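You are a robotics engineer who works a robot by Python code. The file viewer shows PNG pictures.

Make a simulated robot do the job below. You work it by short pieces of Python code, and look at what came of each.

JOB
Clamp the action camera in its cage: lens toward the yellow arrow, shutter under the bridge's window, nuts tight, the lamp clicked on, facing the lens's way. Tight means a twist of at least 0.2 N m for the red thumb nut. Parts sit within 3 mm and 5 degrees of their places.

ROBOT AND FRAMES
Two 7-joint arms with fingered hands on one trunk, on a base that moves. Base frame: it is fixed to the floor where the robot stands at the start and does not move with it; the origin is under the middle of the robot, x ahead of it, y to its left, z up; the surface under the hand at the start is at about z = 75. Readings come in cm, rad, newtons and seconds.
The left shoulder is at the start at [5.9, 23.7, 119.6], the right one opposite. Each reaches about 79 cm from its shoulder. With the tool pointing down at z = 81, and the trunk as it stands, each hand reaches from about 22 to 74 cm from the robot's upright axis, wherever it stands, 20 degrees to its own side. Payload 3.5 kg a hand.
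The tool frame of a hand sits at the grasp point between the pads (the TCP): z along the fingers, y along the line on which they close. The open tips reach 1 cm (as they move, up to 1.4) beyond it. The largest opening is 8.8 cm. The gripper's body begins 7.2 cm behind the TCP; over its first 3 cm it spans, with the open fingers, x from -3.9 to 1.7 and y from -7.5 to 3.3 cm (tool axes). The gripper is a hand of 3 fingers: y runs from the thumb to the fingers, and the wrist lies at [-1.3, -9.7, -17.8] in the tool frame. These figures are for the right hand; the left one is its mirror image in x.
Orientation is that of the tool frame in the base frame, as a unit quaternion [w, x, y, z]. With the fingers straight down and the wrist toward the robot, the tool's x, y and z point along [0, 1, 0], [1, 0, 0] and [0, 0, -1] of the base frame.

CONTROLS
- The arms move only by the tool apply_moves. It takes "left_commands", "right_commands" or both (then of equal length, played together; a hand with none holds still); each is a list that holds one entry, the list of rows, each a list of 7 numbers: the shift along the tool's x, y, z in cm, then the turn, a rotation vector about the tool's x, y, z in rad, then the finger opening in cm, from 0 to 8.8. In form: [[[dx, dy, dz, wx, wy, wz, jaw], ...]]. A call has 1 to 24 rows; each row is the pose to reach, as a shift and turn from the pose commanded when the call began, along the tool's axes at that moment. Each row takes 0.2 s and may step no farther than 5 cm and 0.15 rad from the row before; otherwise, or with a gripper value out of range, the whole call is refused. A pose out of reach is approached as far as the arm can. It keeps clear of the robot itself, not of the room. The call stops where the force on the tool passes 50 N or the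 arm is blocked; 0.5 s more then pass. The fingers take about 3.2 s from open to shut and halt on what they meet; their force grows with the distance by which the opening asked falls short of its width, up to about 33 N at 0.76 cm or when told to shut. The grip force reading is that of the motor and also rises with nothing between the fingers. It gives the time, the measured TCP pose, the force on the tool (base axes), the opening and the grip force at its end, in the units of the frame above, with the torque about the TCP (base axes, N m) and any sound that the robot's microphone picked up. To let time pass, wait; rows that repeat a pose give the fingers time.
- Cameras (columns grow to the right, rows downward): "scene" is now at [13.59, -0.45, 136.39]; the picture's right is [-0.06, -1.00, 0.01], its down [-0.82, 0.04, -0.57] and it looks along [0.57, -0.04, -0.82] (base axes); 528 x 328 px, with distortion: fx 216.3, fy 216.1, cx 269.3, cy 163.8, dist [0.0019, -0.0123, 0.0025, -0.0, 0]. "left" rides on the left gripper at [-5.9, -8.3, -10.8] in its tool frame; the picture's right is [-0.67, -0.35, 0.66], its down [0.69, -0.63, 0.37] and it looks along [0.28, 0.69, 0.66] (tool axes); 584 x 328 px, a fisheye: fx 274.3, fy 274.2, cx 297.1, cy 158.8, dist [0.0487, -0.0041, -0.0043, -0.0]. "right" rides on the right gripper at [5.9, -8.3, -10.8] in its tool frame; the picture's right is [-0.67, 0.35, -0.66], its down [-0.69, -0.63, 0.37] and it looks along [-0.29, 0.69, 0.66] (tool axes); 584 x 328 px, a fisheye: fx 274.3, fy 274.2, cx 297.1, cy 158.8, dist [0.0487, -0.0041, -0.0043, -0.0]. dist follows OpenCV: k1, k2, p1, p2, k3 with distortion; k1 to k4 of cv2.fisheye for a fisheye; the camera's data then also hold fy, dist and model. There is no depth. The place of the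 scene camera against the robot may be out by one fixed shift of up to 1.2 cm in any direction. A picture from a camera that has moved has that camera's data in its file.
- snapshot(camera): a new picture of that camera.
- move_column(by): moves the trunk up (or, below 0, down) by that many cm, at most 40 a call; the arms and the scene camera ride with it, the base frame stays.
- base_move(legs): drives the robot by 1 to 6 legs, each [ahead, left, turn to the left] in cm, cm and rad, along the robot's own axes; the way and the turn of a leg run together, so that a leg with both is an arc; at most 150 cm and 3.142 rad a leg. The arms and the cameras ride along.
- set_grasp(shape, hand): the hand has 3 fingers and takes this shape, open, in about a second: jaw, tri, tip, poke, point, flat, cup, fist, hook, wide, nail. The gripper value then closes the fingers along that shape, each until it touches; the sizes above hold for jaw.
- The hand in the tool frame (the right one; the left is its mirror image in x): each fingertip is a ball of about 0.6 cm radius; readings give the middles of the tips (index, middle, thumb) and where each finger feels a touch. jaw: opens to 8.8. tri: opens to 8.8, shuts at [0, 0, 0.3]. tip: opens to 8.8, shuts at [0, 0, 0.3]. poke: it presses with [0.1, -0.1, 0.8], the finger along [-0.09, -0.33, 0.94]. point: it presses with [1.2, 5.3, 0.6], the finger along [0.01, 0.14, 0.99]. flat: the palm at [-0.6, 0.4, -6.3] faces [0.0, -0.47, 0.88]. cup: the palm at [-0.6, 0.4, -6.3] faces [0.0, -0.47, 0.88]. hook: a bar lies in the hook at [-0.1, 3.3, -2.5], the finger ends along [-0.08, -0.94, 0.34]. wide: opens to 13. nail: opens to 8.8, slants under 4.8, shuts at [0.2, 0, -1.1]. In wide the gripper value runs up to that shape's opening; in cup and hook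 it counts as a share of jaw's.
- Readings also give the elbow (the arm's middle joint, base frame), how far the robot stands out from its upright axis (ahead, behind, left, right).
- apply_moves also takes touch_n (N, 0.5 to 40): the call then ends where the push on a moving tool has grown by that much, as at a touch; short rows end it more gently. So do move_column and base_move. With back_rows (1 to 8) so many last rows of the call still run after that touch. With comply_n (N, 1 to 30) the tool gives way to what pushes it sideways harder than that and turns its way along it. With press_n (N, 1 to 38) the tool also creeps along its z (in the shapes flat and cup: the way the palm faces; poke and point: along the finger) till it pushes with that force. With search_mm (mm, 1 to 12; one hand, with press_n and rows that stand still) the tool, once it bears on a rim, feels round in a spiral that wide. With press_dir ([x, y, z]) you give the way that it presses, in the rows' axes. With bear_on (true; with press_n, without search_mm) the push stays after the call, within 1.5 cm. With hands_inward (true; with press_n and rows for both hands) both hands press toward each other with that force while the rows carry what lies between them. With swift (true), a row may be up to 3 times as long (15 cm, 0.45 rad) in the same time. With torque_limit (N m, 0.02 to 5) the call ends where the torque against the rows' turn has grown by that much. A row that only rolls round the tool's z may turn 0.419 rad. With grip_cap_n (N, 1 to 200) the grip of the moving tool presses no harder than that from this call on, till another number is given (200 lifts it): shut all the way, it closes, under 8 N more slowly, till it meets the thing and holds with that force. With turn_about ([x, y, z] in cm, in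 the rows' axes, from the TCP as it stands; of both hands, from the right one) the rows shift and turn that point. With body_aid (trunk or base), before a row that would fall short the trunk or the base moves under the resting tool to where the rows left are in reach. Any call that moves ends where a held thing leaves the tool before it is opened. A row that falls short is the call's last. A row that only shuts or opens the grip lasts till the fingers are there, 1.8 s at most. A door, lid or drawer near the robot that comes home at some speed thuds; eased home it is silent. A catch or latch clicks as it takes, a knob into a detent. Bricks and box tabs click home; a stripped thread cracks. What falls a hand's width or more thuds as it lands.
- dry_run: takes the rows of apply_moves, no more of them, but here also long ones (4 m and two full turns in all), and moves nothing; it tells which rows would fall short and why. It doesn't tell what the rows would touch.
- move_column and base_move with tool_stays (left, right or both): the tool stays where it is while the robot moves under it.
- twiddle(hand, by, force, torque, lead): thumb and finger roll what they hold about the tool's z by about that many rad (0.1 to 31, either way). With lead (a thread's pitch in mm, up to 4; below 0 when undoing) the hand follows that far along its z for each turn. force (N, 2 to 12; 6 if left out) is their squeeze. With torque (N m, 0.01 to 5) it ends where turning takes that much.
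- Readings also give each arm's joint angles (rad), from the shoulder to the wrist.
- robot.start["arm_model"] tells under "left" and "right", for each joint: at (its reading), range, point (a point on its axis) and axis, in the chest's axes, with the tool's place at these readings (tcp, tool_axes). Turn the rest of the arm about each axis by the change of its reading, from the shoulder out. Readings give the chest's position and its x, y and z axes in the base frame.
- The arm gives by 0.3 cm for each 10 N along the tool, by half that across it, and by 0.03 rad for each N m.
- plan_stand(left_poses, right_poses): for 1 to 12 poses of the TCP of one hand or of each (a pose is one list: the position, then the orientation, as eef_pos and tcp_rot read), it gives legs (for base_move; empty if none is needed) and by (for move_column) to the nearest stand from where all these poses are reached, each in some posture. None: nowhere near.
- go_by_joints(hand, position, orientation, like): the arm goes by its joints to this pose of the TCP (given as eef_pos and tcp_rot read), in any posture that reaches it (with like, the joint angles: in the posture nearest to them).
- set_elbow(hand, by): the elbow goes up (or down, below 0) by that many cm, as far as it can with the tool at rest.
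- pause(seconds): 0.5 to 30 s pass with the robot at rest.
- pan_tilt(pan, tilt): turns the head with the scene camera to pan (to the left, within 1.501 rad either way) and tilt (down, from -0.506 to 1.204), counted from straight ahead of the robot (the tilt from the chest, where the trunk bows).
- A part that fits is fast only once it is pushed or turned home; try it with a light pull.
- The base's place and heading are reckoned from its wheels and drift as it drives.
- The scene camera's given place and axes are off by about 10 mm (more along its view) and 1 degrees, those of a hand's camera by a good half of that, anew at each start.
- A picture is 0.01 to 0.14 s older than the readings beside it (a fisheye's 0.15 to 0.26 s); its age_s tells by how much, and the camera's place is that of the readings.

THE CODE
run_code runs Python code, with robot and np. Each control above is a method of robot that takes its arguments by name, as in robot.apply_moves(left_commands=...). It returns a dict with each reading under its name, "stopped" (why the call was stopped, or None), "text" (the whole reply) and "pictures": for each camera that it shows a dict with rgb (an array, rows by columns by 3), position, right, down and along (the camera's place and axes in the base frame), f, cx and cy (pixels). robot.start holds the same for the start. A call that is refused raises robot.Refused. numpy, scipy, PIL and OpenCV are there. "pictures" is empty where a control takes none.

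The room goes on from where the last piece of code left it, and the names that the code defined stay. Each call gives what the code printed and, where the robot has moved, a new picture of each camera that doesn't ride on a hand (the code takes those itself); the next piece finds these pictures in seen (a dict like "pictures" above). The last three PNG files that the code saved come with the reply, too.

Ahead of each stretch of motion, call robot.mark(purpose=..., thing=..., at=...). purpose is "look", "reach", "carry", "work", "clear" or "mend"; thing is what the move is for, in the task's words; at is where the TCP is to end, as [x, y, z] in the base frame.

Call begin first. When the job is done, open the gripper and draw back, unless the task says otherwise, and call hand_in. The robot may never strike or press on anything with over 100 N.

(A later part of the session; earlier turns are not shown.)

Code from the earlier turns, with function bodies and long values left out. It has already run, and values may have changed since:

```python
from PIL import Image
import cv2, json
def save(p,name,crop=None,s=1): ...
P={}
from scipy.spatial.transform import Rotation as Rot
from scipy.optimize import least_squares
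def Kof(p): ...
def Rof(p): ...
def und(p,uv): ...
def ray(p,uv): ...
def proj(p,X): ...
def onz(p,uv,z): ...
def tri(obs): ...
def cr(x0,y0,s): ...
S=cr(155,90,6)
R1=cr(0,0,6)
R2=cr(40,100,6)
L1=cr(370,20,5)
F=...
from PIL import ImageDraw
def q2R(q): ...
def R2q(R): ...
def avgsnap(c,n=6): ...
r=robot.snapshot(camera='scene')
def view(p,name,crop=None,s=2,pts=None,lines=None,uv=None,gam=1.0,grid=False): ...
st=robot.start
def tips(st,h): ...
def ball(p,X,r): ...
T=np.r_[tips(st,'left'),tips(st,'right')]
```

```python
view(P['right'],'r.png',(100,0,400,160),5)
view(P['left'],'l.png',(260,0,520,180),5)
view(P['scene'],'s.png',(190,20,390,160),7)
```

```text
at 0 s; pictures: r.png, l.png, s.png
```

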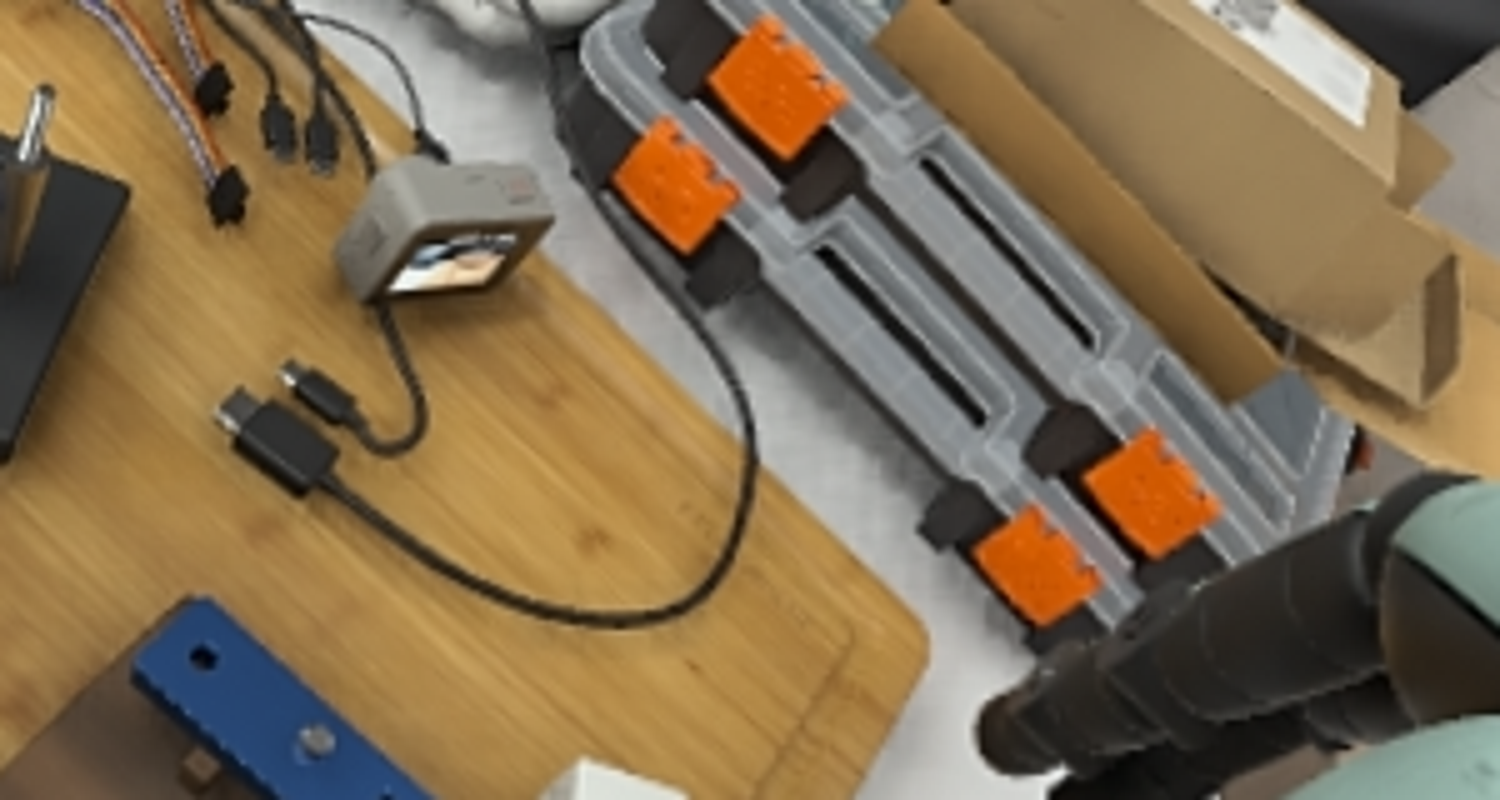

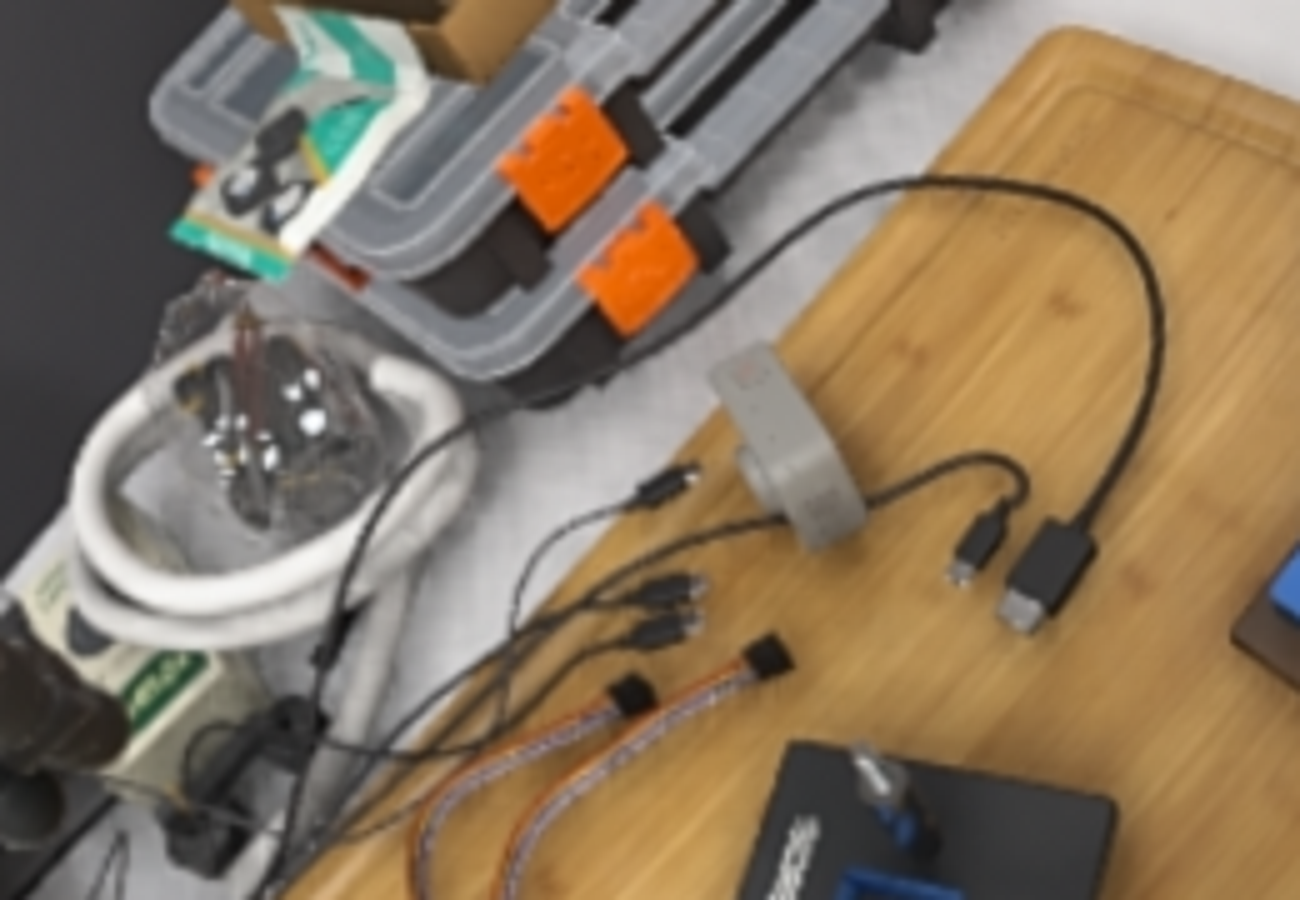

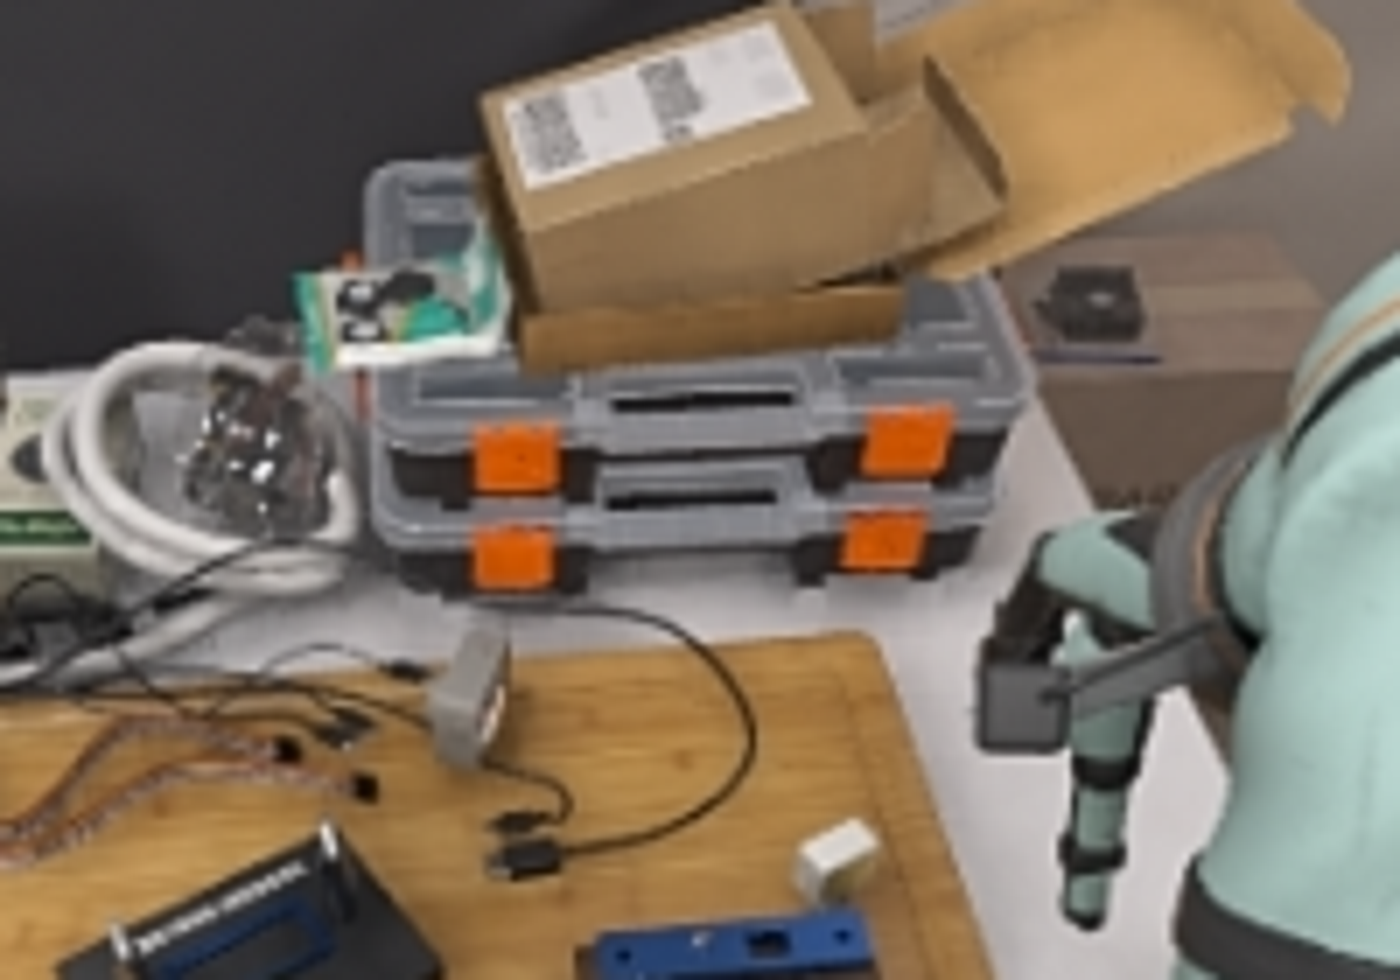

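```python
R3=cr(100,0,5);L3=cr(260,0,5);S3=cr(190,20,7)
F.update({
'lat1':dict(scene=S3(516,460),right=R3(779,88),left=L3(564,159)),
'lat2':dict(scene=S3(512,559),right=R3(676,185),left=L3(638,269)),
'lat3':dict(scene=S3(907,443),right=R3(1153,494)),
'lat4':dict(scene=S3(884,541),right=R3(1037,566)),
'lab':dict(scene=S3(812,101),right=R3(1364,128)),
'con1':dict(scene=S3(364,787),right=R3(229,195),left=L3(769,657)),
'con2':dict(scene=S3(287,747),right=R3(214,90),left=L3(633,695)),
'usb':dict(scene=S3(533,856),right=R3(286,446),left=L3(1051,565)),
'knot':dict(scene=S3(682,727),right=R3(594,540),left=L3(1065,301)),
'shut':dict(right=R3(517,188),left=L3(748,373)),
'boxc':dict(scene=S3(524,375),right=R3(872,44),left=L3(481,85)),
'trayFR':dict(scene=S(1003,563),right=R2(755,968)),
})
del F['trayFL']
IM={'s0':P['scene'],'l0':P['left'],'r0':P['right']}
OBS=[] # (image, point, uv, sigma)
for k,v in F.items():
    for c,uv in v.items(): OBS.append((c[0]+'0',k,np.array(uv),.5))
KN=[] # (image, X, uv, sigma)
a=cr(190,100,5);b=cr(200,100,5);c=cr(140,50,5)
tr,tl=tips(st,'right'),tips(st,'left')
KN+=[('r0',tr[0],a(570,232),1.5),('r0',tr[1],a(641,311),1.5),('r0',tr[2],a(213,998),2.5)]
KN+=[('l0',tl[0],b(392,226),1.5),('l0',tl[1],b(325,303),1.5),('l0',tl[2],b(706,972),2.5)]
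KN+=[('s0',tl[2],c(175,345),.7),('s0',tr[2],c(1023,499),.7)]
OFF={c:np.zeros(6) for c in ['scene','left','right']}
def cor(p,off=None,d=None):
    off=OFF[p['cam']] if off is None else off
    if d is not None: off=off+d
    q=dict(p); R=Rof(p); q['position']=np.array(p['position'])+R@off[:3]; R=R@Rot.from_rotvec(off[3:]).as_matrix()
    q['right'],q['down'],q['along']=R.T; return q
PT={};DIM={}
def BA(extra=None,verbose=True):
    from scipy.sparse import lil_matrix
    names=sorted({o[1] for o in OBS}); names=[n for n in names if sum(o[1]==n for o in OBS)>1]
    ob=[o for o in OBS if o[1] in names]
    ims=sorted({o[0] for o in ob}|{o[0] for o in KN}); cams=['scene','left','right']
    for n in names:
        if n not in PT: PT[n]=tri([(cor(IM[o[0]]),o[2]) for o in ob if o[1]==n])[0]
    x0=np.r_[np.concatenate([OFF[c] for c in cams]),np.concatenate([DIM.get(i,np.zeros(6)) for i in ims]),np.concatenate([PT[n] for n in names])]
    ni={n:i for i,n in enumerate(names)}; o0=18+6*len(ims)
    by={i:([ni[o[1]] for o in ob if o[0]==i],np.array([o[2] for o in ob if o[0]==i]).reshape(-1,2),np.array([o[3] for o in ob if o[0]==i]),
           np.array([o[1] for o in KN if o[0]==i]).reshape(-1,3),np.array([o[2] for o in KN if o[0]==i]).reshape(-1,2),np.array([o[3] for o in KN if o[0]==i])) for i in ims}
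    def f(x):
        X=x[o0:].reshape(-1,3); out=[]
        for j,i in enumerate(ims):
            k=cams.index(IM[i]['cam']); q=cor(IM[i],x[6*k:6*k+6],x[18+6*j:24+6*j]); idx,uv,sg,KX,kuv,ks=by[i]
            if len(idx): out.append(((proj(q,X[idx])-uv)/sg[:,None]).ravel())
            if len(KX): out.append(((proj(q,KX)-kuv)/ks[:,None]).ravel())
        e=np.concatenate(out); e=np.sign(e)*np.sqrt(2*4*(np.sqrt(1+e*e/4)-1))
        out=[e,x[0:3]/1.,x[3:6]/.015,x[6:9]/.5,x[9:12]/.01,x[12:15]/.5,x[15:18]/.01]
        d=x[18:o0].reshape(-1,6); out+= [(d[:,:3]/.04).ravel(),(d[:,3:]/.0015).ravel()]
        if extra: out.append(np.array(extra({n:X[ni[n]] for n in names})))
        return np.concatenate(out)
    s=least_squares(f,x0,x_scale='jac',max_nfev=30)
    for k,c in enumerate(cams): OFF[c]=s.x[6*k:6*k+6].copy()
    for j,i in enumerate(ims): DIM[i]=s.x[18+6*j:24+6*j].copy()
    for n in names: PT[n]=s.x[o0+3*ni[n]:o0+3*ni[n]+3].copy()
    sd=np.sqrt(np.diag(np.linalg.pinv(s.jac.T@s.jac)))
    print('cost',s.cost,'n',len(s.fun))
    for k,c in enumerate(cams): print(c,OFF[c],'+-',sd[6*k:6*k+6])
    if verbose:
        for n in names:
            if n[0]=='_': continue
            print(n,PT[n],'sd',sd[o0+3*ni[n]:o0+3*ni[n]+3].round(2),'err',[round(float(np.linalg.norm(proj(C(o[0]),PT[n])[0]-o[2])),1) for o in ob if o[1]==n])
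def C(i): return cor(IM[i],None,DIM.get(i))
def extra(X):
    z=lambda a,b,s:(X[a][2]-X[b][2])/s
    return [z('holeL','holeR',.03),z('arrL','arrR',.02),z('arrow','arrR',.02),z('plFL','plFR',.1),z('plBR','plFR',.1),z('postL','postR',.1)]
BA(extra)
```

```text
cost 32.438727676711075 n 218
scene [ 0.402  0.185  1.776 -0.013 -0.001 -0.002] +- [0.31  0.277 0.202 0.006 0.005 0.004]
left [ 0.214 -0.043  0.357 -0.004  0.006  0.002] +- [0.116 0.125 0.174 0.006 0.006 0.003]
right [ 0.603  0.35   0.791  0.012  0.009 -0.011] +- [0.108 0.121 0.172 0.006 0.006 0.004]
arrL [52.339 10.785 78.051] sd [0.24 0.14 0.37] err [0.3, 0.2, 0.2]
arrR [54.57   7.318 78.051] sd [0.26 0.12 0.37] err [0.5, 0.1, 0.2]
arrow [52.049  8.001 78.049] sd [0.24 0.12 0.37] err [0.9, 0.1, 0.2]
boxc [88.956 -3.336 86.462] sd [0.61 0.18 0.4 ] err [0.2, 0.1, 0.1]
con1 [67.625  5.649 77.321] sd [0.39 0.15 0.44] err [0.3, 0.1, 0.1]
con2 [70.406  9.745 77.268] sd [0.43 0.18 0.47] err [0.6, 0.2, 0.0]
holeL [54.792 -6.452 79.446] sd [0.26 0.11 0.37] err [0.1, 0.1, 0.1]
holeR [ 55.449 -16.484  79.447] sd [0.27 0.16 0.37] err [0.3, 0.2, 0.1]
knot [ 69.383 -10.823  76.799] sd [0.42 0.17 0.46] err [4.4, 0.4, 0.1]
lab [ 94.213 -18.265  97.886] sd [1.01 0.25 0.4 ] err [0.0, 0.0]
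lat1 [84.131 -2.788 84.712] sd [0.55 0.17 0.4 ] err [0.4, 0.2, 0.0]
lat2 [83.423 -2.399 78.866] sd [0.59 0.18 0.49] err [0.6, 0.1, 0.2]
lat3 [ 83.168 -23.442  85.641] sd [1.55 0.44 0.93] err [0.0, 0.0]
lat4 [ 81.545 -22.867  80.579] sd [1.99 0.55 1.43] err [0.0, 0.0]
nut1 [44.497 -3.734 78.001] sd [0.2  0.11 0.37] err [0.1, 0.0, 0.1]
nut2 [ 48.72  -17.169  78.596] sd [0.32 0.18 0.74] err [0.3, 0.1]
plBL [56.747 19.803 77.654] sd [0.38 0.27 0.72] err [0.0, 0.0]
plBR [64.392  7.154 78.047] sd [0.34 0.15 0.39] err [0.1, 0.1]
plFL [47.935 14.238 78.068] sd [0.22 0.16 0.38] err [0.1, 0.3, 0.3]
plFR [55.672  1.767 78.055] sd [0.26 0.11 0.38] err [0.3, 0.1, 0.1]
postL [53.574 15.037 84.811] sd [0.22 0.14 0.33] err [0.5, 0.2]
postR [58.813  6.525 84.831] sd [0.26 0.11 0.31] err [0.9, 0.6, 0.3]
rimBL [55.936 14.884 78.36 ] sd [0.28 0.18 0.43] err [0.2, 0.2]
rimBR [59.627  8.611 78.708] sd [0.3  0.14 0.4 ] err [0.1, 0.1]
rimFL [52.794 12.902 78.477] sd [0.25 0.16 0.41] err [0.3, 0.3]
rimFR [56.686  6.668 78.507] sd [0.27 0.13 0.39] err [0.1, 0.1]
shut [73.405 -0.606 81.266] sd [0.43 0.14 0.4 ] err [0.1, 0.1]
stud [55.046 -9.965 80.245] sd [0.26 0.12 0.37] err [0.1, 0.1, 0.0]
trayFR [ 45.731 -19.156  76.771] sd [0.27 0.21 0.69] err [0.3, 0.1]
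usb [62.755 -2.599 77.131] sd [0.33 0.13 0.42] err [0.2, 0.1, 0.0]
win [ 55.171 -13.042  79.399] sd [0.27 0.14 0.39] err [0.4, 0.0, 0.1]
at 0 s; pictures: none, as the robot has not moved
```

```python
OBS=[o for o in OBS if not (o[0]=='s0' and o[1]=='knot')]
def Rz(deg): return Rot.from_euler('z',deg,degrees=True).as_matrix()
def box(c,yaw,sz,R=None):
    # c = centre of top face
    R=Rz(yaw) if R is None else R
    a,b,h=sz; v=np.array([[a/2,b/2],[-a/2,b/2],[-a/2,-b/2],[a/2,-b/2],[a/2,b/2]])
    t=np.c_[v,np.zeros(5)]@R.T+c; u=np.c_[v,-h*np.ones(5)]@R.T+c
    return [t,u]+[np.array([t[i],u[i]]) for i in range(4)]
def circ(c,r,R=np.eye(3)):
    t=np.linspace(0,2*np.pi,37); return np.array(c)+np.c_[r*np.cos(t),r*np.sin(t),0*t]@R.T
def multi(name,ims,X,rad,size=480,gam=1.,cols=3,**kw):
    out=[]
    for i in ims:
        p=C(i) if isinstance(i,str) else i
        q=proj(p,X)[0]; h=int(rad*p['f']/np.linalg.norm(X-p['position']))+1
        crop=(int(q[0])-h,int(q[1])-h,int(q[0])+h,int(q[1])+h)
        out.append(view(p,None,crop,size/(2*h),gam=gam,**kw)); print(i if isinstance(i,str) else '',crop[:2],round(size/(2*h),4))
    n=len(out); cols=min(cols,n); W=Image.new('RGB',(size*cols,size*((n+cols-1)//cols)))
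    for k,o in enumerate(out): W.paste(o,((k%cols)*size,(k//cols)*size))
    W.save(name)
cc=np.array([71.6,0.,81.27])
multi('a.png',['s0','l0','r0'],cc,5,gam=1.2)
multi('b.png',['s0','l0','r0'],cc,5,lines=box(cc,-20,(6.2,2.4,4.5)))
lc=np.array([58.8,-16.8,80.5])
multi('c.png',['s0','l0','r0'],lc-[0,0,1],3.5,gam=1.2)
```

```text
s0 (242, 101) 17.1429
l0 (383, 51) 8.0
r0 (163, 7) 8.0
s0 (242, 101) 17.1429
l0 (383, 51) 8.0
r0 (163, 7) 8.0
s0 (298, 133) 21.8182
l0 (522, 33) 11.4286
r0 (190, 142) 9.2308
at 0 s; pictures: a.png, b.png, c.png
```

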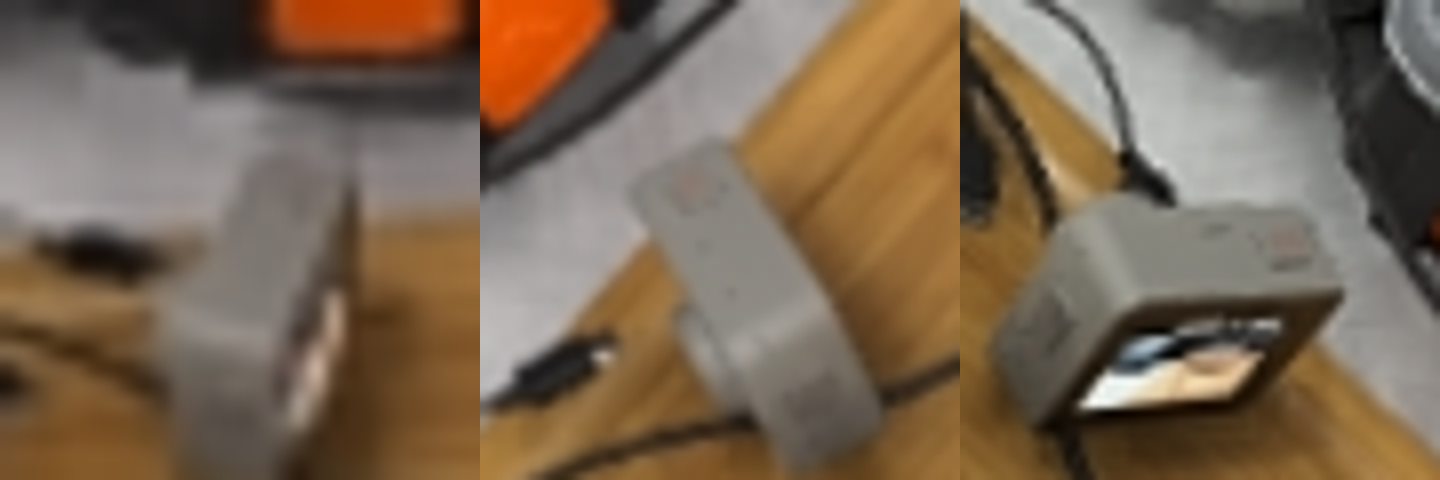

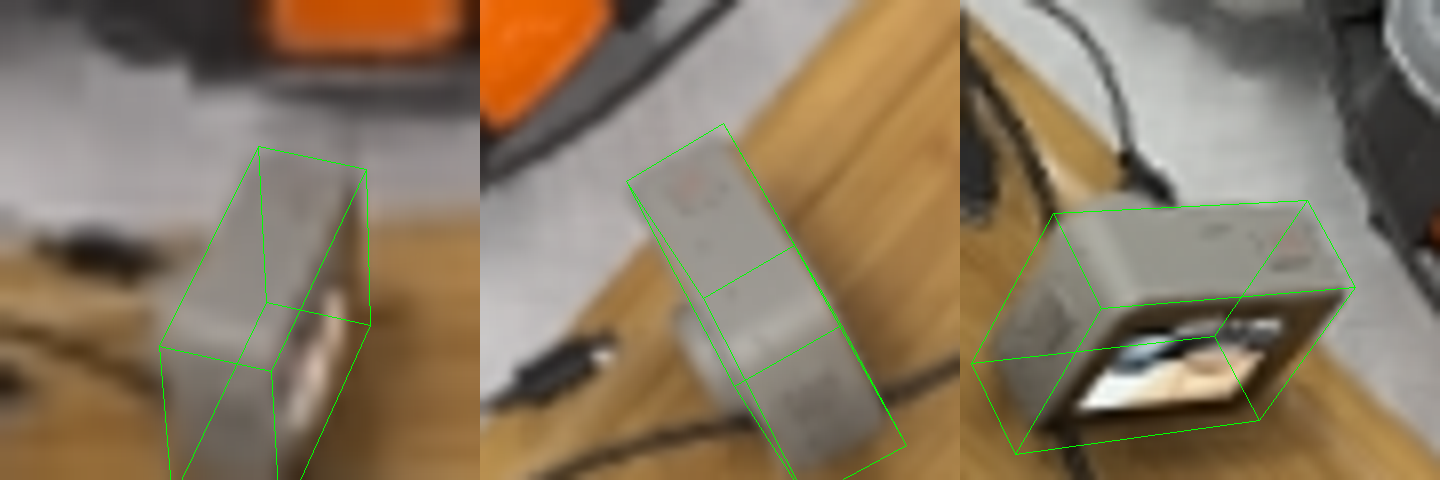

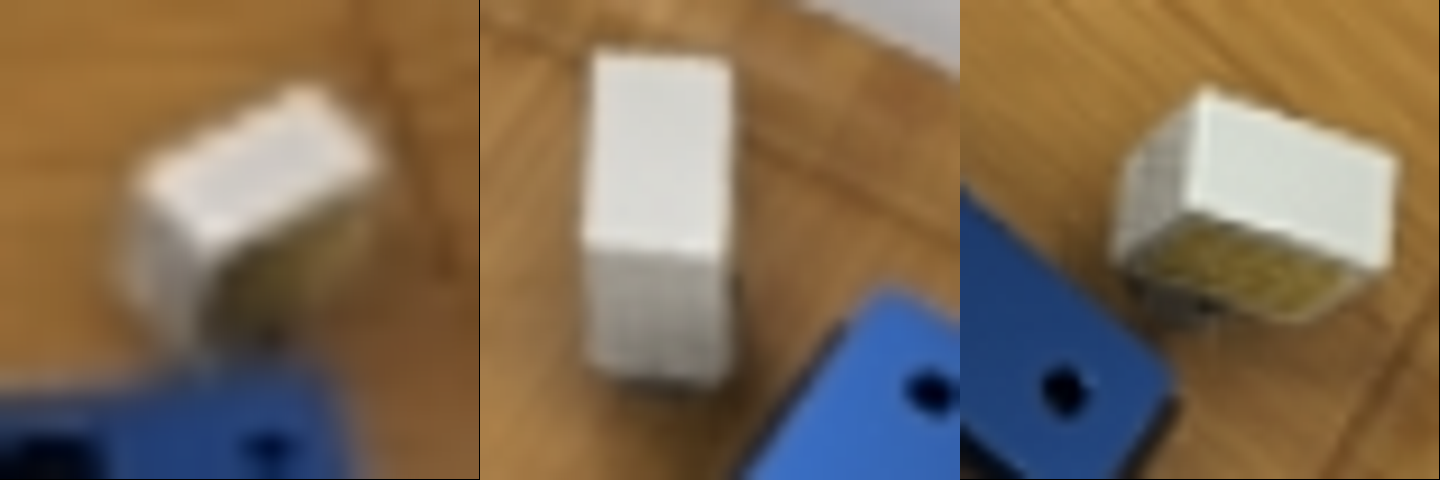

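```python
AM=robot.start['arm_model']
def Rtool(h,tilt=0):  # fingers down, tool y along heading h (deg)
    return Rz(h)@np.array([[0,1,0],[1,0,0],[0,0,-1.]])@Rot.from_euler('x',tilt,degrees=True).as_matrix()
def rv(a,t):
    K=np.array([[0,-a[2],a[1]],[a[2],0,-a[0]],[-a[1],a[0],0]]); return np.eye(3)+np.sin(t)*K+(1-np.cos(t))*K@K
def fk(h,q,s=None):
    s=s or st; m=AM[h]; R=np.eye(3); t=np.zeros(3); pts=[];axs=[]
    for i in range(7):
        a=np.array(m['axis'][i]); a=a/np.linalg.norm(a); p=np.array(m['point'][i]); Ri=rv(a,q[i]-m['at'][i])
        pts.append(R@p+t); axs.append(R@a); t=R@(p-Ri@p)+t; R=R@Ri
    Cx=np.array(s['chest axes']).T; c0=np.array(s['chest position'])
    return Cx@(R@np.array(m['tcp'])+t)+c0, Cx@R@np.array(m['tool_axes']).T, np.array(pts)@Cx.T+c0, np.array(axs)@Cx.T
def ik(h,X,R,q0,s=None,it=60):
    rg=np.array(AM[h]['range']); q=np.array(q0,float)
    for k in range(it):
        p,Rr,pts,ax=fk(h,q,s); e=np.r_[(X-p)/30,Rot.from_matrix(R@Rr.T).as_rotvec()]
        if np.linalg.norm(e)<1e-3: return q,True
        J=np.r_[np.cross(ax,p-pts).T/30,ax.T]
        for _ in range(2):
            dq=J.T@np.linalg.solve(J@J.T+1e-3*np.eye(6),e)
            bad=((q<=rg[:,0]+.031)&(dq<0))|((q>=rg[:,1]-.031)&(dq>0))
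            if not bad.any(): break
            J[:,bad]=0
        dq*=min(1,.4/max(np.abs(dq).max(),1e-9)); q=np.clip(q+dq,rg[:,0]+.03,rg[:,1]-.03)
    return q,False
for h in ['left','right']:
    print(fk(h,st[h+'_joint angles'])[0],st[h+'_eef_pos'])
    for nm,X in dict(cam=[72,0,80],cage=[56.2,10.8,82],bridge=[55.1,-11.5,79],nut1=[44.5,-3.7,77.5],nut2=[48.7,-17.2,78],lamp=[58.8,-16.8,80]).items():
        X=np.array(X,float); q=np.array(st[h+'_joint angles']); X0=np.array(st[h+'_eef_pos']); h0=-30 if h=='left' else 30
        for t in np.linspace(0,1,10): q,ok=ik(h,X0+(X-X0)*t,Rtool(h0*t),q)
        res=[]
        for sg in (-1,1):
            qq=q.copy(); a=h0
            while abs(a)<360:
                q2,ok2=ik(h,X,Rtool(a+sg*5),qq)
                if not ok2: break
                qq=q2;a+=sg*5
            res.append((a,qq.round(2)))
        print(h,nm,ok,res)
```

```text
[ 50.328  15.22  105.922] [50.69, 15.2, 105.59]
left cam False [(-30, array([ 1.28, -0.03, -1.31,  0.06,  1.91, -0.7 , -0.19])), (-30, array([ 1.28, -0.03, -1.31,  0.06,  1.91, -0.7 , -0.19]))]
left cage True [(-110, array([ 1.19,  0.32, -0.8 ,  0.47,  2.18, -1.71, -1.23])), (100, array([ 1.28, -0.14, -0.12,  0.28,  0.46, -2.18,  2.97]))]
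left bridge True [(-75, array([ 1.26, -0.1 , -0.91,  0.33,  1.72, -0.95, -0.71])), (15, array([ 1.22, -0.27, -1.01,  0.48,  0.6 , -1.36,  1.82]))]
left nut1 True [(-150, array([ 1.26,  0.01, -1.27,  0.46,  2.41, -1.77, -1.51])), (70, array([ 0.78, -0.37, -0.54,  0.89,  0.43, -2.4 ,  2.9 ]))]
left nut2 True [(-90, array([ 1.29, -0.25, -0.99,  0.24,  1.87, -1.01, -0.91])), (10, array([ 1.17, -0.37, -1.11,  0.56,  0.59, -1.45,  1.92]))]
left lamp False [(-30, array([ 1.39, -0.34, -1.68,  0.06,  1.74, -0.65,  0.45])), (-30, array([ 1.39, -0.34, -1.68,  0.06,  1.74, -0.65,  0.45]))]
[ 45.721 -18.022 100.194] [45.92, -17.96, 99.98]
right cam False [(30, array([ 1.28, -0.03, -1.31,  0.06,  1.91, -0.7 , -0.18])), (30, array([ 1.28, -0.03, -1.31,  0.06,  1.91, -0.7 , -0.18]))]
right cage True [(-25, array([ 1.31, -0.37, -0.65,  0.31,  0.35, -1.44,  1.88])), (75, array([ 1.2 , -0.1 , -0.52,  0.48,  1.35, -1.14, -0.58]))]
right bridge True [(-100, array([ 1.22, -0.25,  0.53,  0.32, -0.3 , -2.04,  2.82])), (110, array([ 1.09,  0.23, -0.35,  0.45,  1.76, -1.81, -1.25]))]
right nut1 True [(-85, array([ 0.63, -0.37, -0.28,  1.09,  0.26, -2.53,  2.94])), (295, array([ 0.96,  0.15, -1.18,  1.31,  1.41, -2.55, -2.94]))]
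right nut2 True [(-115, array([ 0.83, -0.37,  0.46,  1.01, -0.18, -2.39,  2.88])), (280, array([ 0.88,  0.41, -1.  ,  1.36,  1.42, -2.54, -2.97]))]
right lamp True [(-90, array([ 1.15, -0.16,  0.4 ,  0.46, -0.28, -1.94,  2.49])), (90, array([ 1.07,  0.3 , -0.17,  0.45,  1.61, -1.68, -1.12]))]
at 0 s; pictures: none, as the robot has not moved
```

```python
for uv in [(0,254),(120,241),(264,225),(340,215)]: print('edge',onz(C('s0'),uv,75))
print('leg/cabinet',onz(C('s0'),(322,250),0),onz(C('s0'),(113,280),0))
def pose(X,h): return list(map(float,X))+list(map(float,R2q(Rtool(h))))
Lp=[pose([72.2,-.2,80],-109),pose([72.2,-.2,88],-109),pose([55.9,11.3,81],31.6),pose([55.9,11.3,90],31.6)]
Rp=[pose([55.1,-11.5,79],183.75),pose([55.1,-11.5,88],183.75),pose([55.1,-11.5,88],130),pose([56.2,10.8,83],31.6),pose([44.5,-3.7,77.5],30),pose([58.8,-16.8,80],30)]
print(robot.plan_stand(left_poses=Lp,right_poses=Rp))
Lp2=Lp+[pose([55.1,-11.5,79],3.75),pose([56.2,10.8,83],-148.4),pose([56.2,10.8,88],-148.4)]
print(robot.plan_stand(left_poses=Lp2))
def rng(h,X,s):
    X=np.array(X,float); q=np.array(st[h+'_joint angles']); X0=fk(h,q,s)[0]; h0=-30 if h=='left' else 30
    for t in np.linspace(0,1,10): q,ok=ik(h,X0+(X-X0)*t,Rtool(h0*t),q,s)
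    res=[]
    for sg in (-1,1):
        qq=q.copy(); a=h0
        while abs(a)<360:
            q2,ok2=ik(h,X,Rtool(a+sg*5),qq,s)
            if not ok2: break
            qq=q2;a+=sg*5
        res.append(a)
    return res
for dx,dz in [(10,0),(14,0),(10,-6),(14,-6),(14,-10),(17,-6)]:
    s=dict(st); s['chest position']=np.array(st['chest position'])+[dx,0,dz]
    print(dx,dz,'L cam',rng('left',[72.2,0,80],s),'L cage',rng('left',[56.2,10.8,82],s),'L br',rng('left',[55.1,-11.5,79],s),'R br',rng('right',[55.1,-11.5,79],s),'R cage',rng('right',[56.2,10.8,83],s),'R nut1',rng('right',[44.5,-3.7,77.5],s),'L nut1',rng('left',[44.5,-3.7,77.5],s))
```

```text
edge [29.795 69.78  75.   ]
edge [32.037 37.874 75.   ]
edge [34.371 -0.902 75.   ]
edge [ 36.172 -22.911  75.   ]
leg/cabinet [ 42.602 -34.644   0.   ] [32.923 83.549  0.   ]
{'stopped': None, 'text': 'legs: [[15.0, -7.5, 0.0]]\nby: -10.0', 'legs': [[15.0, -7.5, 0.0]], 'by': -10.0, 'pictures': {}}
{'stopped': None, 'text': 'legs: [[7.5, 7.5, 0.0], [0.0, 0.0, -0.524]]\nby: -20.0', 'legs': [[7.5, 7.5, 0.0], [0.0, 0.0, -0.524]], 'by': -20.0, 'pictures': {}}
10 0 L cam [-60, 30] L cage [-295, 95] L br [-125, 55] R br [-100, 295] R cage [-60, 135] R nut1 [-80, 360] L nut1 [-325, 65]
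14 0 L cam [-85, 50] L cage [-305, 90] L br [-150, 50] R br [-95, 335] R cage [-50, 155] R nut1 [-80, 360] L nut1 [-360, 60]
10 -6 L cam [-75, 45] L cage [-310, 80] L br [-140, 55] R br [-85, 305] R cage [-50, 145] R nut1 [-65, 360] L nut1 [-330, 50]
14 -6 L cam [-95, 65] L cage [-315, 70] L br [-165, 45] R br [-80, 315] R cage [-40, 170] R nut1 [-65, 360] L nut1 [-360, 50]
14 -10 L cam [-105, 70] L cage [-320, 25] L br [-175, 35] R br [-70, 320] R cage [-30, 180] R nut1 [-55, 345] L nut1 [-345, 40]
17 -6 L cam [-115, 80] L cage [-320, 70] L br [-190, 40] R br [-80, 320] R cage [-35, 215] R nut1 [-65, 360] L nut1 [-360, 50]
at 0 s; pictures: scene
```

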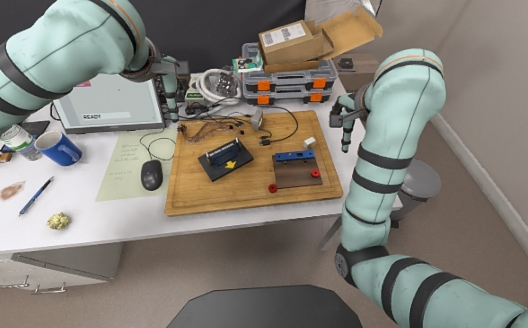

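```python
robot.mark(purpose='look',thing='room between the trunk and the table, and the cage',at=list(st['left_eef_pos']))
r=robot.pan_tilt(pan=0.1,tilt=1.15); print(r['text'])
cur=r
IM['s1'],_=avgsnap('scene')
p=C('s1')
view(p,'s.png',None,2.5,lines=[np.array([[x,y,75] for y in np.linspace(-25,25,11)]) for x in (10,15,20)],gam=.8)
```

```text
time: 1.2
left_eef_pos: [50.71, 15.17, 105.63]
left_tcp_rot: [0.0, 0.707, 0.708, -0.001]
left_ft_force: [0.5, 0.0, -0.1]
left_ft_torque: [0.0, -0.02, 0.02]
left_opening: 8.78
left_finger_force: 0.1
left_shape: jaw
left_fingertips: [[-0.46, 4.92, 0.23], [0.85, 4.97, 0.29], [0.04, -5.08, 0.13]]
left_joint angles: [1.187, 0.939, -0.768, 2.037, 1.583, -2.028, 1.82]
left_elbow: [29.7, 41.6, 115.18]
right_eef_pos: [45.93, -17.99, 100.02]
right_tcp_rot: [0.001, 0.707, 0.707, -0.001]
right_ft_force: [-0.4, -0.5, 0.2]
right_ft_torque: [0.0, 0.03, 0.02]
right_opening: 8.76
right_finger_force: 0.0
right_shape: jaw
right_fingertips: [[0.54, 4.94, 0.25], [-0.89, 5.0, 0.32], [0.02, -4.93, 0.03]]
right_joint angles: [0.611, -0.15, 0.113, 2.22, 0.963, -2.752, 1.114]
right_elbow: [20.81, -18.01, 93.54]
trunk travel left (down, up): [-26.5, 19.0]
robot x, y, heading: [-0.06, -0.18, -0.005]
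stands out: [57.0, 23.0, 48.7, 30.9]
chest position: [0.28, 0.06, 118.91]
chest axes: [[0.995, -0.0001, -0.0996], [0.0, 1.0, -0.0006], [0.0996, 0.0006, 0.995]]
head pan, tilt: [0.099, 1.152]
at 1 s; pictures: scene, s.png
```

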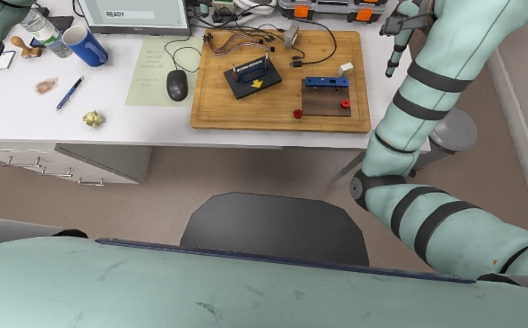

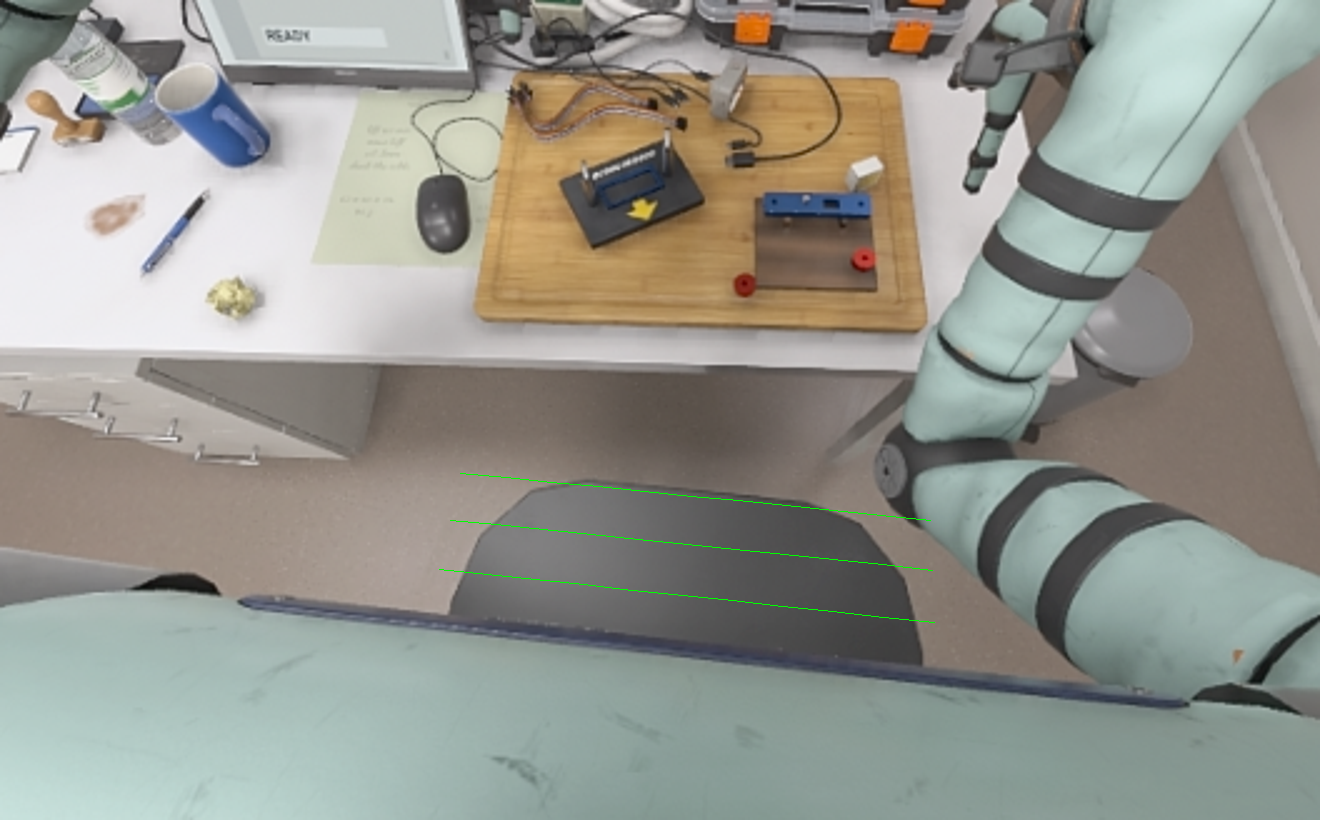

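```python
print(C('s0')['position'],C('s1')['position'])
def edge(p,cols,r0,r1):
    g=p['rgb'].astype(float); d=g[...,0]-g[...,2]; v=g[...,0]; out=[]
    for u in cols:
        col=v[r0:r1,u]; gr=-(np.diff(col)); k=np.argmax(gr)
        if 1<k<len(gr)-2 and gr[k]>8:
            w=np.clip(gr[k-1:k+2],0,None); out.append((u,r0+k+.5+(w@[-1,0,1])/w.sum()))
    return np.array(out)
e0=edge(IM['s0'],range(172,356,2),278,328); e1=edge(IM['s1'],range(186,350,1),186,235)
from scipy.spatial import cKDTree
for z in range(20,90,10):
    X=np.array([onz(C('s0'),u,z) for u in e0]); q=proj(C('s1'),X)
    d=q[:,1]-np.interp(q[:,0],e1[:,0],e1[:,1]); m=(q[:,0]<348)
    print(z,X[:,0].max().round(1),X[:,1].min().round(1),X[:,1].max().round(1),np.median(d[:12]).round(2),np.median(d[35:60]).round(2),np.median(d[m][-10:]).round(2))
view(IM['r0'],'r.png',(0,228,140,328),7,gam=.6)
view(IM['l0'],'l.png',(444,228,584,328),7,gam=.6)
for z in (0,20,40,60): print(z,onz(C('r0'),(0,260),z),onz(C('r0'),(70,327),z),onz(C('l0'),(583,265),z),onz(C('l0'),(525,327),z))
```

```text
[ 14.433  -0.91  134.829] [ 11.279   0.434 132.482]
20 24.1 -42.0 40.4 7.39 11.56 17.55
30 23.2 -38.4 36.8 6.97 10.93 16.75
40 22.4 -34.8 33.2 6.46 10.12 14.6
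50 21.5 -31.2 29.6 5.86 9.13 13.4
60 20.7 -27.7 26.0 5.09 7.87 10.72
70 19.9 -24.1 22.4 4.06 6.26 8.72
80 19.0 -20.5 18.8 2.58 4.03 5.16
0 [21.376 13.043  0.   ] [ 20.835 -19.342   0.   ] [ 24.554 -14.991  -0.   ] [21.631 14.631  0.   ]
20 [24.431  8.347 20.   ] [ 23.988 -18.166  20.   ] [ 27.644 -10.772  20.   ] [25.225 13.742 20.   ]
40 [27.486  3.65  40.   ] [ 27.141 -16.99   40.   ] [30.733 -6.553 40.   ] [28.818 12.854 40.   ]
60 [30.541 -1.047 60.   ] [ 30.294 -15.813  60.   ] [33.823 -2.333 60.   ] [32.412 11.965 60.   ]
at 1 s; pictures: r.png, l.png
```

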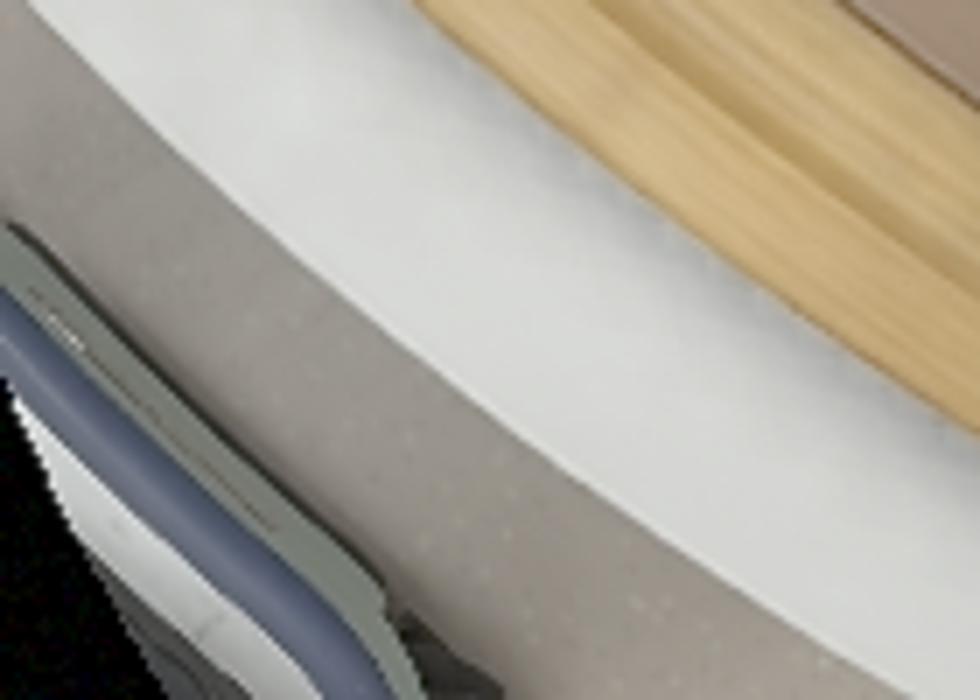

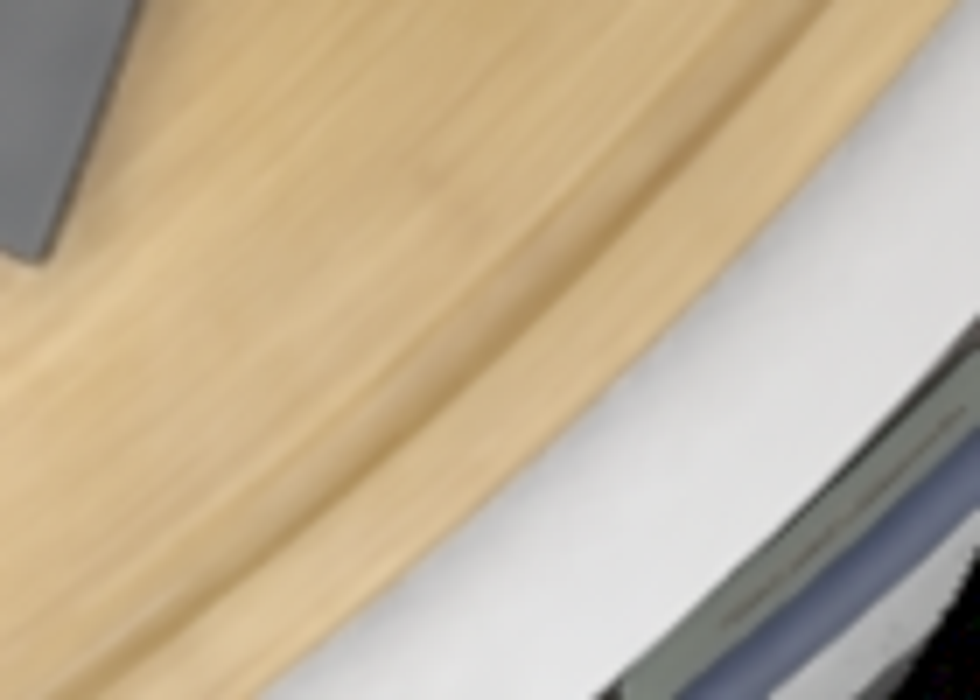

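```python
for z in range(84,112,4):
    X=np.array([onz(C('s0'),u,z) for u in e0]); q=proj(C('s1'),X)
    d=q[:,1]-np.interp(q[:,0],e1[:,0],e1[:,1]); m=(q[:,0]<348)
    print(z,X[:,0].max().round(1),X[:,1].min().round(1),X[:,1].max().round(1),np.median(d[:12]).round(2),np.median(d[35:60]).round(2),np.median(d[m][-10:]).round(2))
view(C('s1'),'s.png',(150,120,400,280),5,lines=[np.array([onz(C('s0'),u,z) for u in e0]) for z in (92,)],gam=.6)
for dx,dy,dz in [(12,-6,-8),(12,-8,-10),(13,-8,-6),(12,-10,-8),(12,-12,-6)]:
    s=dict(st); s['chest position']=np.array(st['chest position'])+[dx,dy,dz]
    print(dx,dy,dz,'L cam',rng('left',[72.2,0,80],s),'L cage',rng('left',[56.2,10.8,82],s),'L br',rng('left',[55.1,-11.5,79],s),'R br',rng('right',[55.1,-11.5,79],s),'R cage',rng('right',[56.2,10.8,83],s),'R nut1',rng('right',[44.5,-3.7,77.5],s),'L nut1',rng('left',[44.5,-3.7,77.5],s))
```

```text
84 18.7 -19.1 17.4 1.83 2.86 3.54
88 18.4 -17.7 15.9 0.96 1.55 1.9
92 18.0 -16.2 14.5 -0.09 -0.06 -0.05
96 17.7 -14.8 13.0 -1.44 -2.06 -2.48
100 17.4 -13.4 11.6 -3.05 -4.49 -5.32
104 17.0 -11.9 10.2 -5.01 -7.59 -8.97
108 16.7 -10.5 8.7 -7.66 -11.7 -13.68
12 -6 -8 L cam [-95, 75] L cage [-310, 40] L br [-315, 50] R br [-65, 315] R cage [-50, 135] R nut1 [-50, 340] L nut1 [-340, 55]
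12 -8 -10 L cam [-100, 80] L cage [-310, 40] L br [-320, 50] R br [-60, 320] R cage [-40, 130] R nut1 [-40, 340] L nut1 [-340, 55]
13 -8 -6 L cam [-100, 80] L cage [-305, 90] L br [-315, 55] R br [-65, 315] R cage [-35, 130] R nut1 [-50, 340] L nut1 [-360, 65]
12 -10 -8 L cam [-100, 85] L cage [-305, 45] L br [-315, 55] R br [-60, 315] R cage [-25, 120] R nut1 [-40, 340] L nut1 [-335, 65]
12 -12 -6 L cam [-95, 85] L cage [-300, 105] L br [-315, 65] R br [-65, 315] R cage [-15, 110] R nut1 [-40, 335] L nut1 [-360, 75]
at 1 s; pictures: s.png
```

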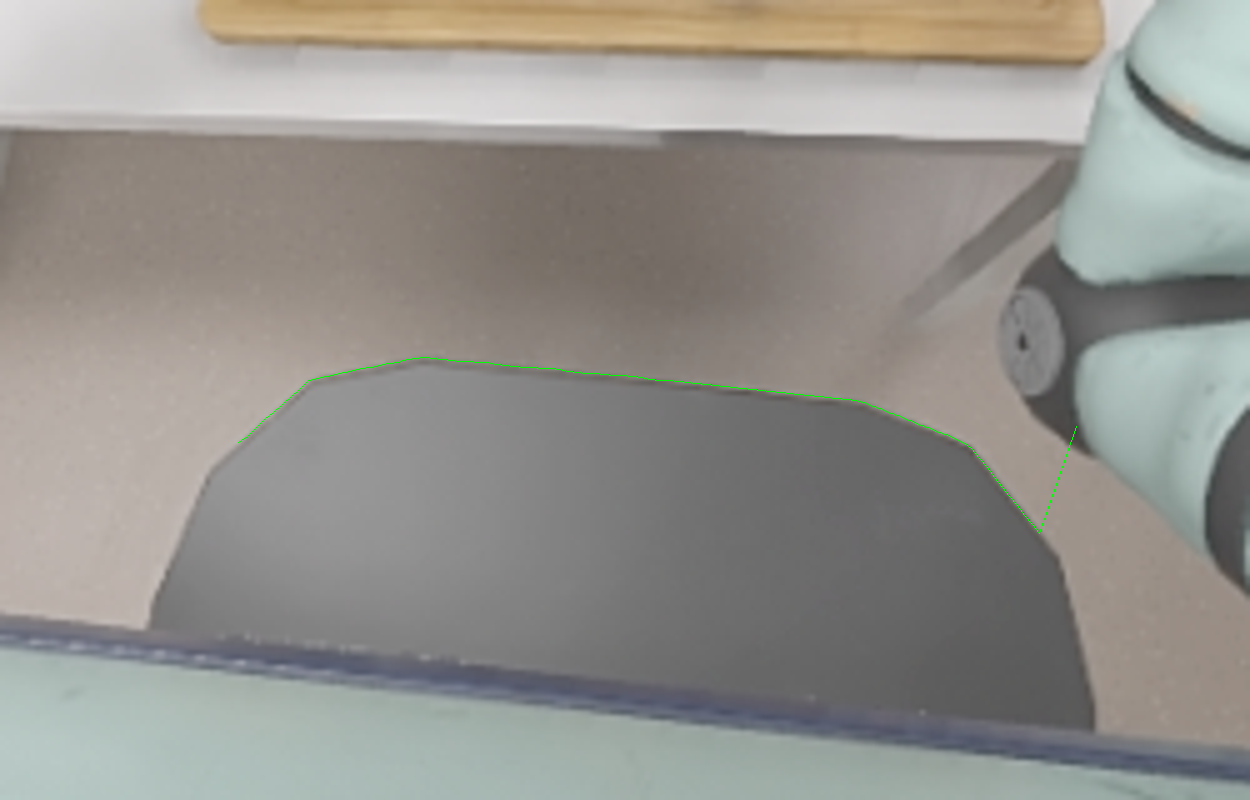

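```python
def stand(dx,dy,yaw,dz):
    s=dict(st); s['chest position']=np.array(st['chest position'])+[dx,dy,dz]; s['chest axes']=np.array(st['chest axes'])@Rz(yaw).T; return s
for a in [(12,0,-12,-7),(12,-3,-12,-7),(12,0,-16,-7),(12,2,-18,-7),(12,-2,-15,-9),(11,0,-20,-6),(11,0,-25,-4),(11,2,-30,0)]:
    s=stand(*a)
    print(a,'L cam',rng('left',[72.2,0,80],s),'L cage',rng('left',[56.2,10.8,82],s),'L br',rng('left',[55.1,-11.5,79],s),'R br',rng('right',[55.1,-11.5,79],s),'R cage',rng('right',[56.2,10.8,83],s),'R nut1',rng('right',[44.5,-3.7,77.5],s),'L nut1',rng('left',[44.5,-3.7,77.5],s))
```

```text
(12, 0, -12, -7) L cam [-115, 85] L cage [-320, 25] L br [-325, 50] R br [-80, 300] R cage [-50, 125] R nut1 [-60, 325] L nut1 [-360, 50]
(12, -3, -12, -7) L cam [-120, 95] L cage [-320, 30] L br [-325, 50] R br [-75, 300] R cage [-30, 120] R nut1 [-55, 325] L nut1 [-360, 55]
(12, 0, -16, -7) L cam [-130, 95] L cage [-325, 25] L br [-325, 50] R br [-80, 295] R cage [-35, 120] R nut1 [-60, 320] L nut1 [-360, 50]
(12, 2, -18, -7) L cam [-130, 95] L cage [-325, 20] L br [-330, 45] R br [-80, 290] R cage [-45, 120] R nut1 [-65, 320] L nut1 [-360, 45]
(12, -2, -15, -9) L cam [-130, 105] L cage [-325, 25] L br [-330, 15] R br [-70, 300] R cage [-30, 115] R nut1 [-50, 325] L nut1 [-360, 50]
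(11, 0, -20, -6) L cam [-130, 100] L cage [-320, 25] L br [-325, 55] R br [-85, 150] R cage [-20, 105] R nut1 [-60, 315] L nut1 [-360, 55]
(11, 0, -25, -4) L cam [-140, 110] L cage [-320, 30] L br [-330, 25] R br [-85, 125] R cage [-5, 85] R nut1 [-65, 305] L nut1 [-360, 60]
(11, 2, -30, 0) L cam [-140, 105] L cage [-350, 95] L br [-325, 65] R br [-90, 100] R cage [10, 70] R nut1 [-75, 175] L nut1 [-360, 65]
at 1 s; pictures: none, as the robot has not moved
```

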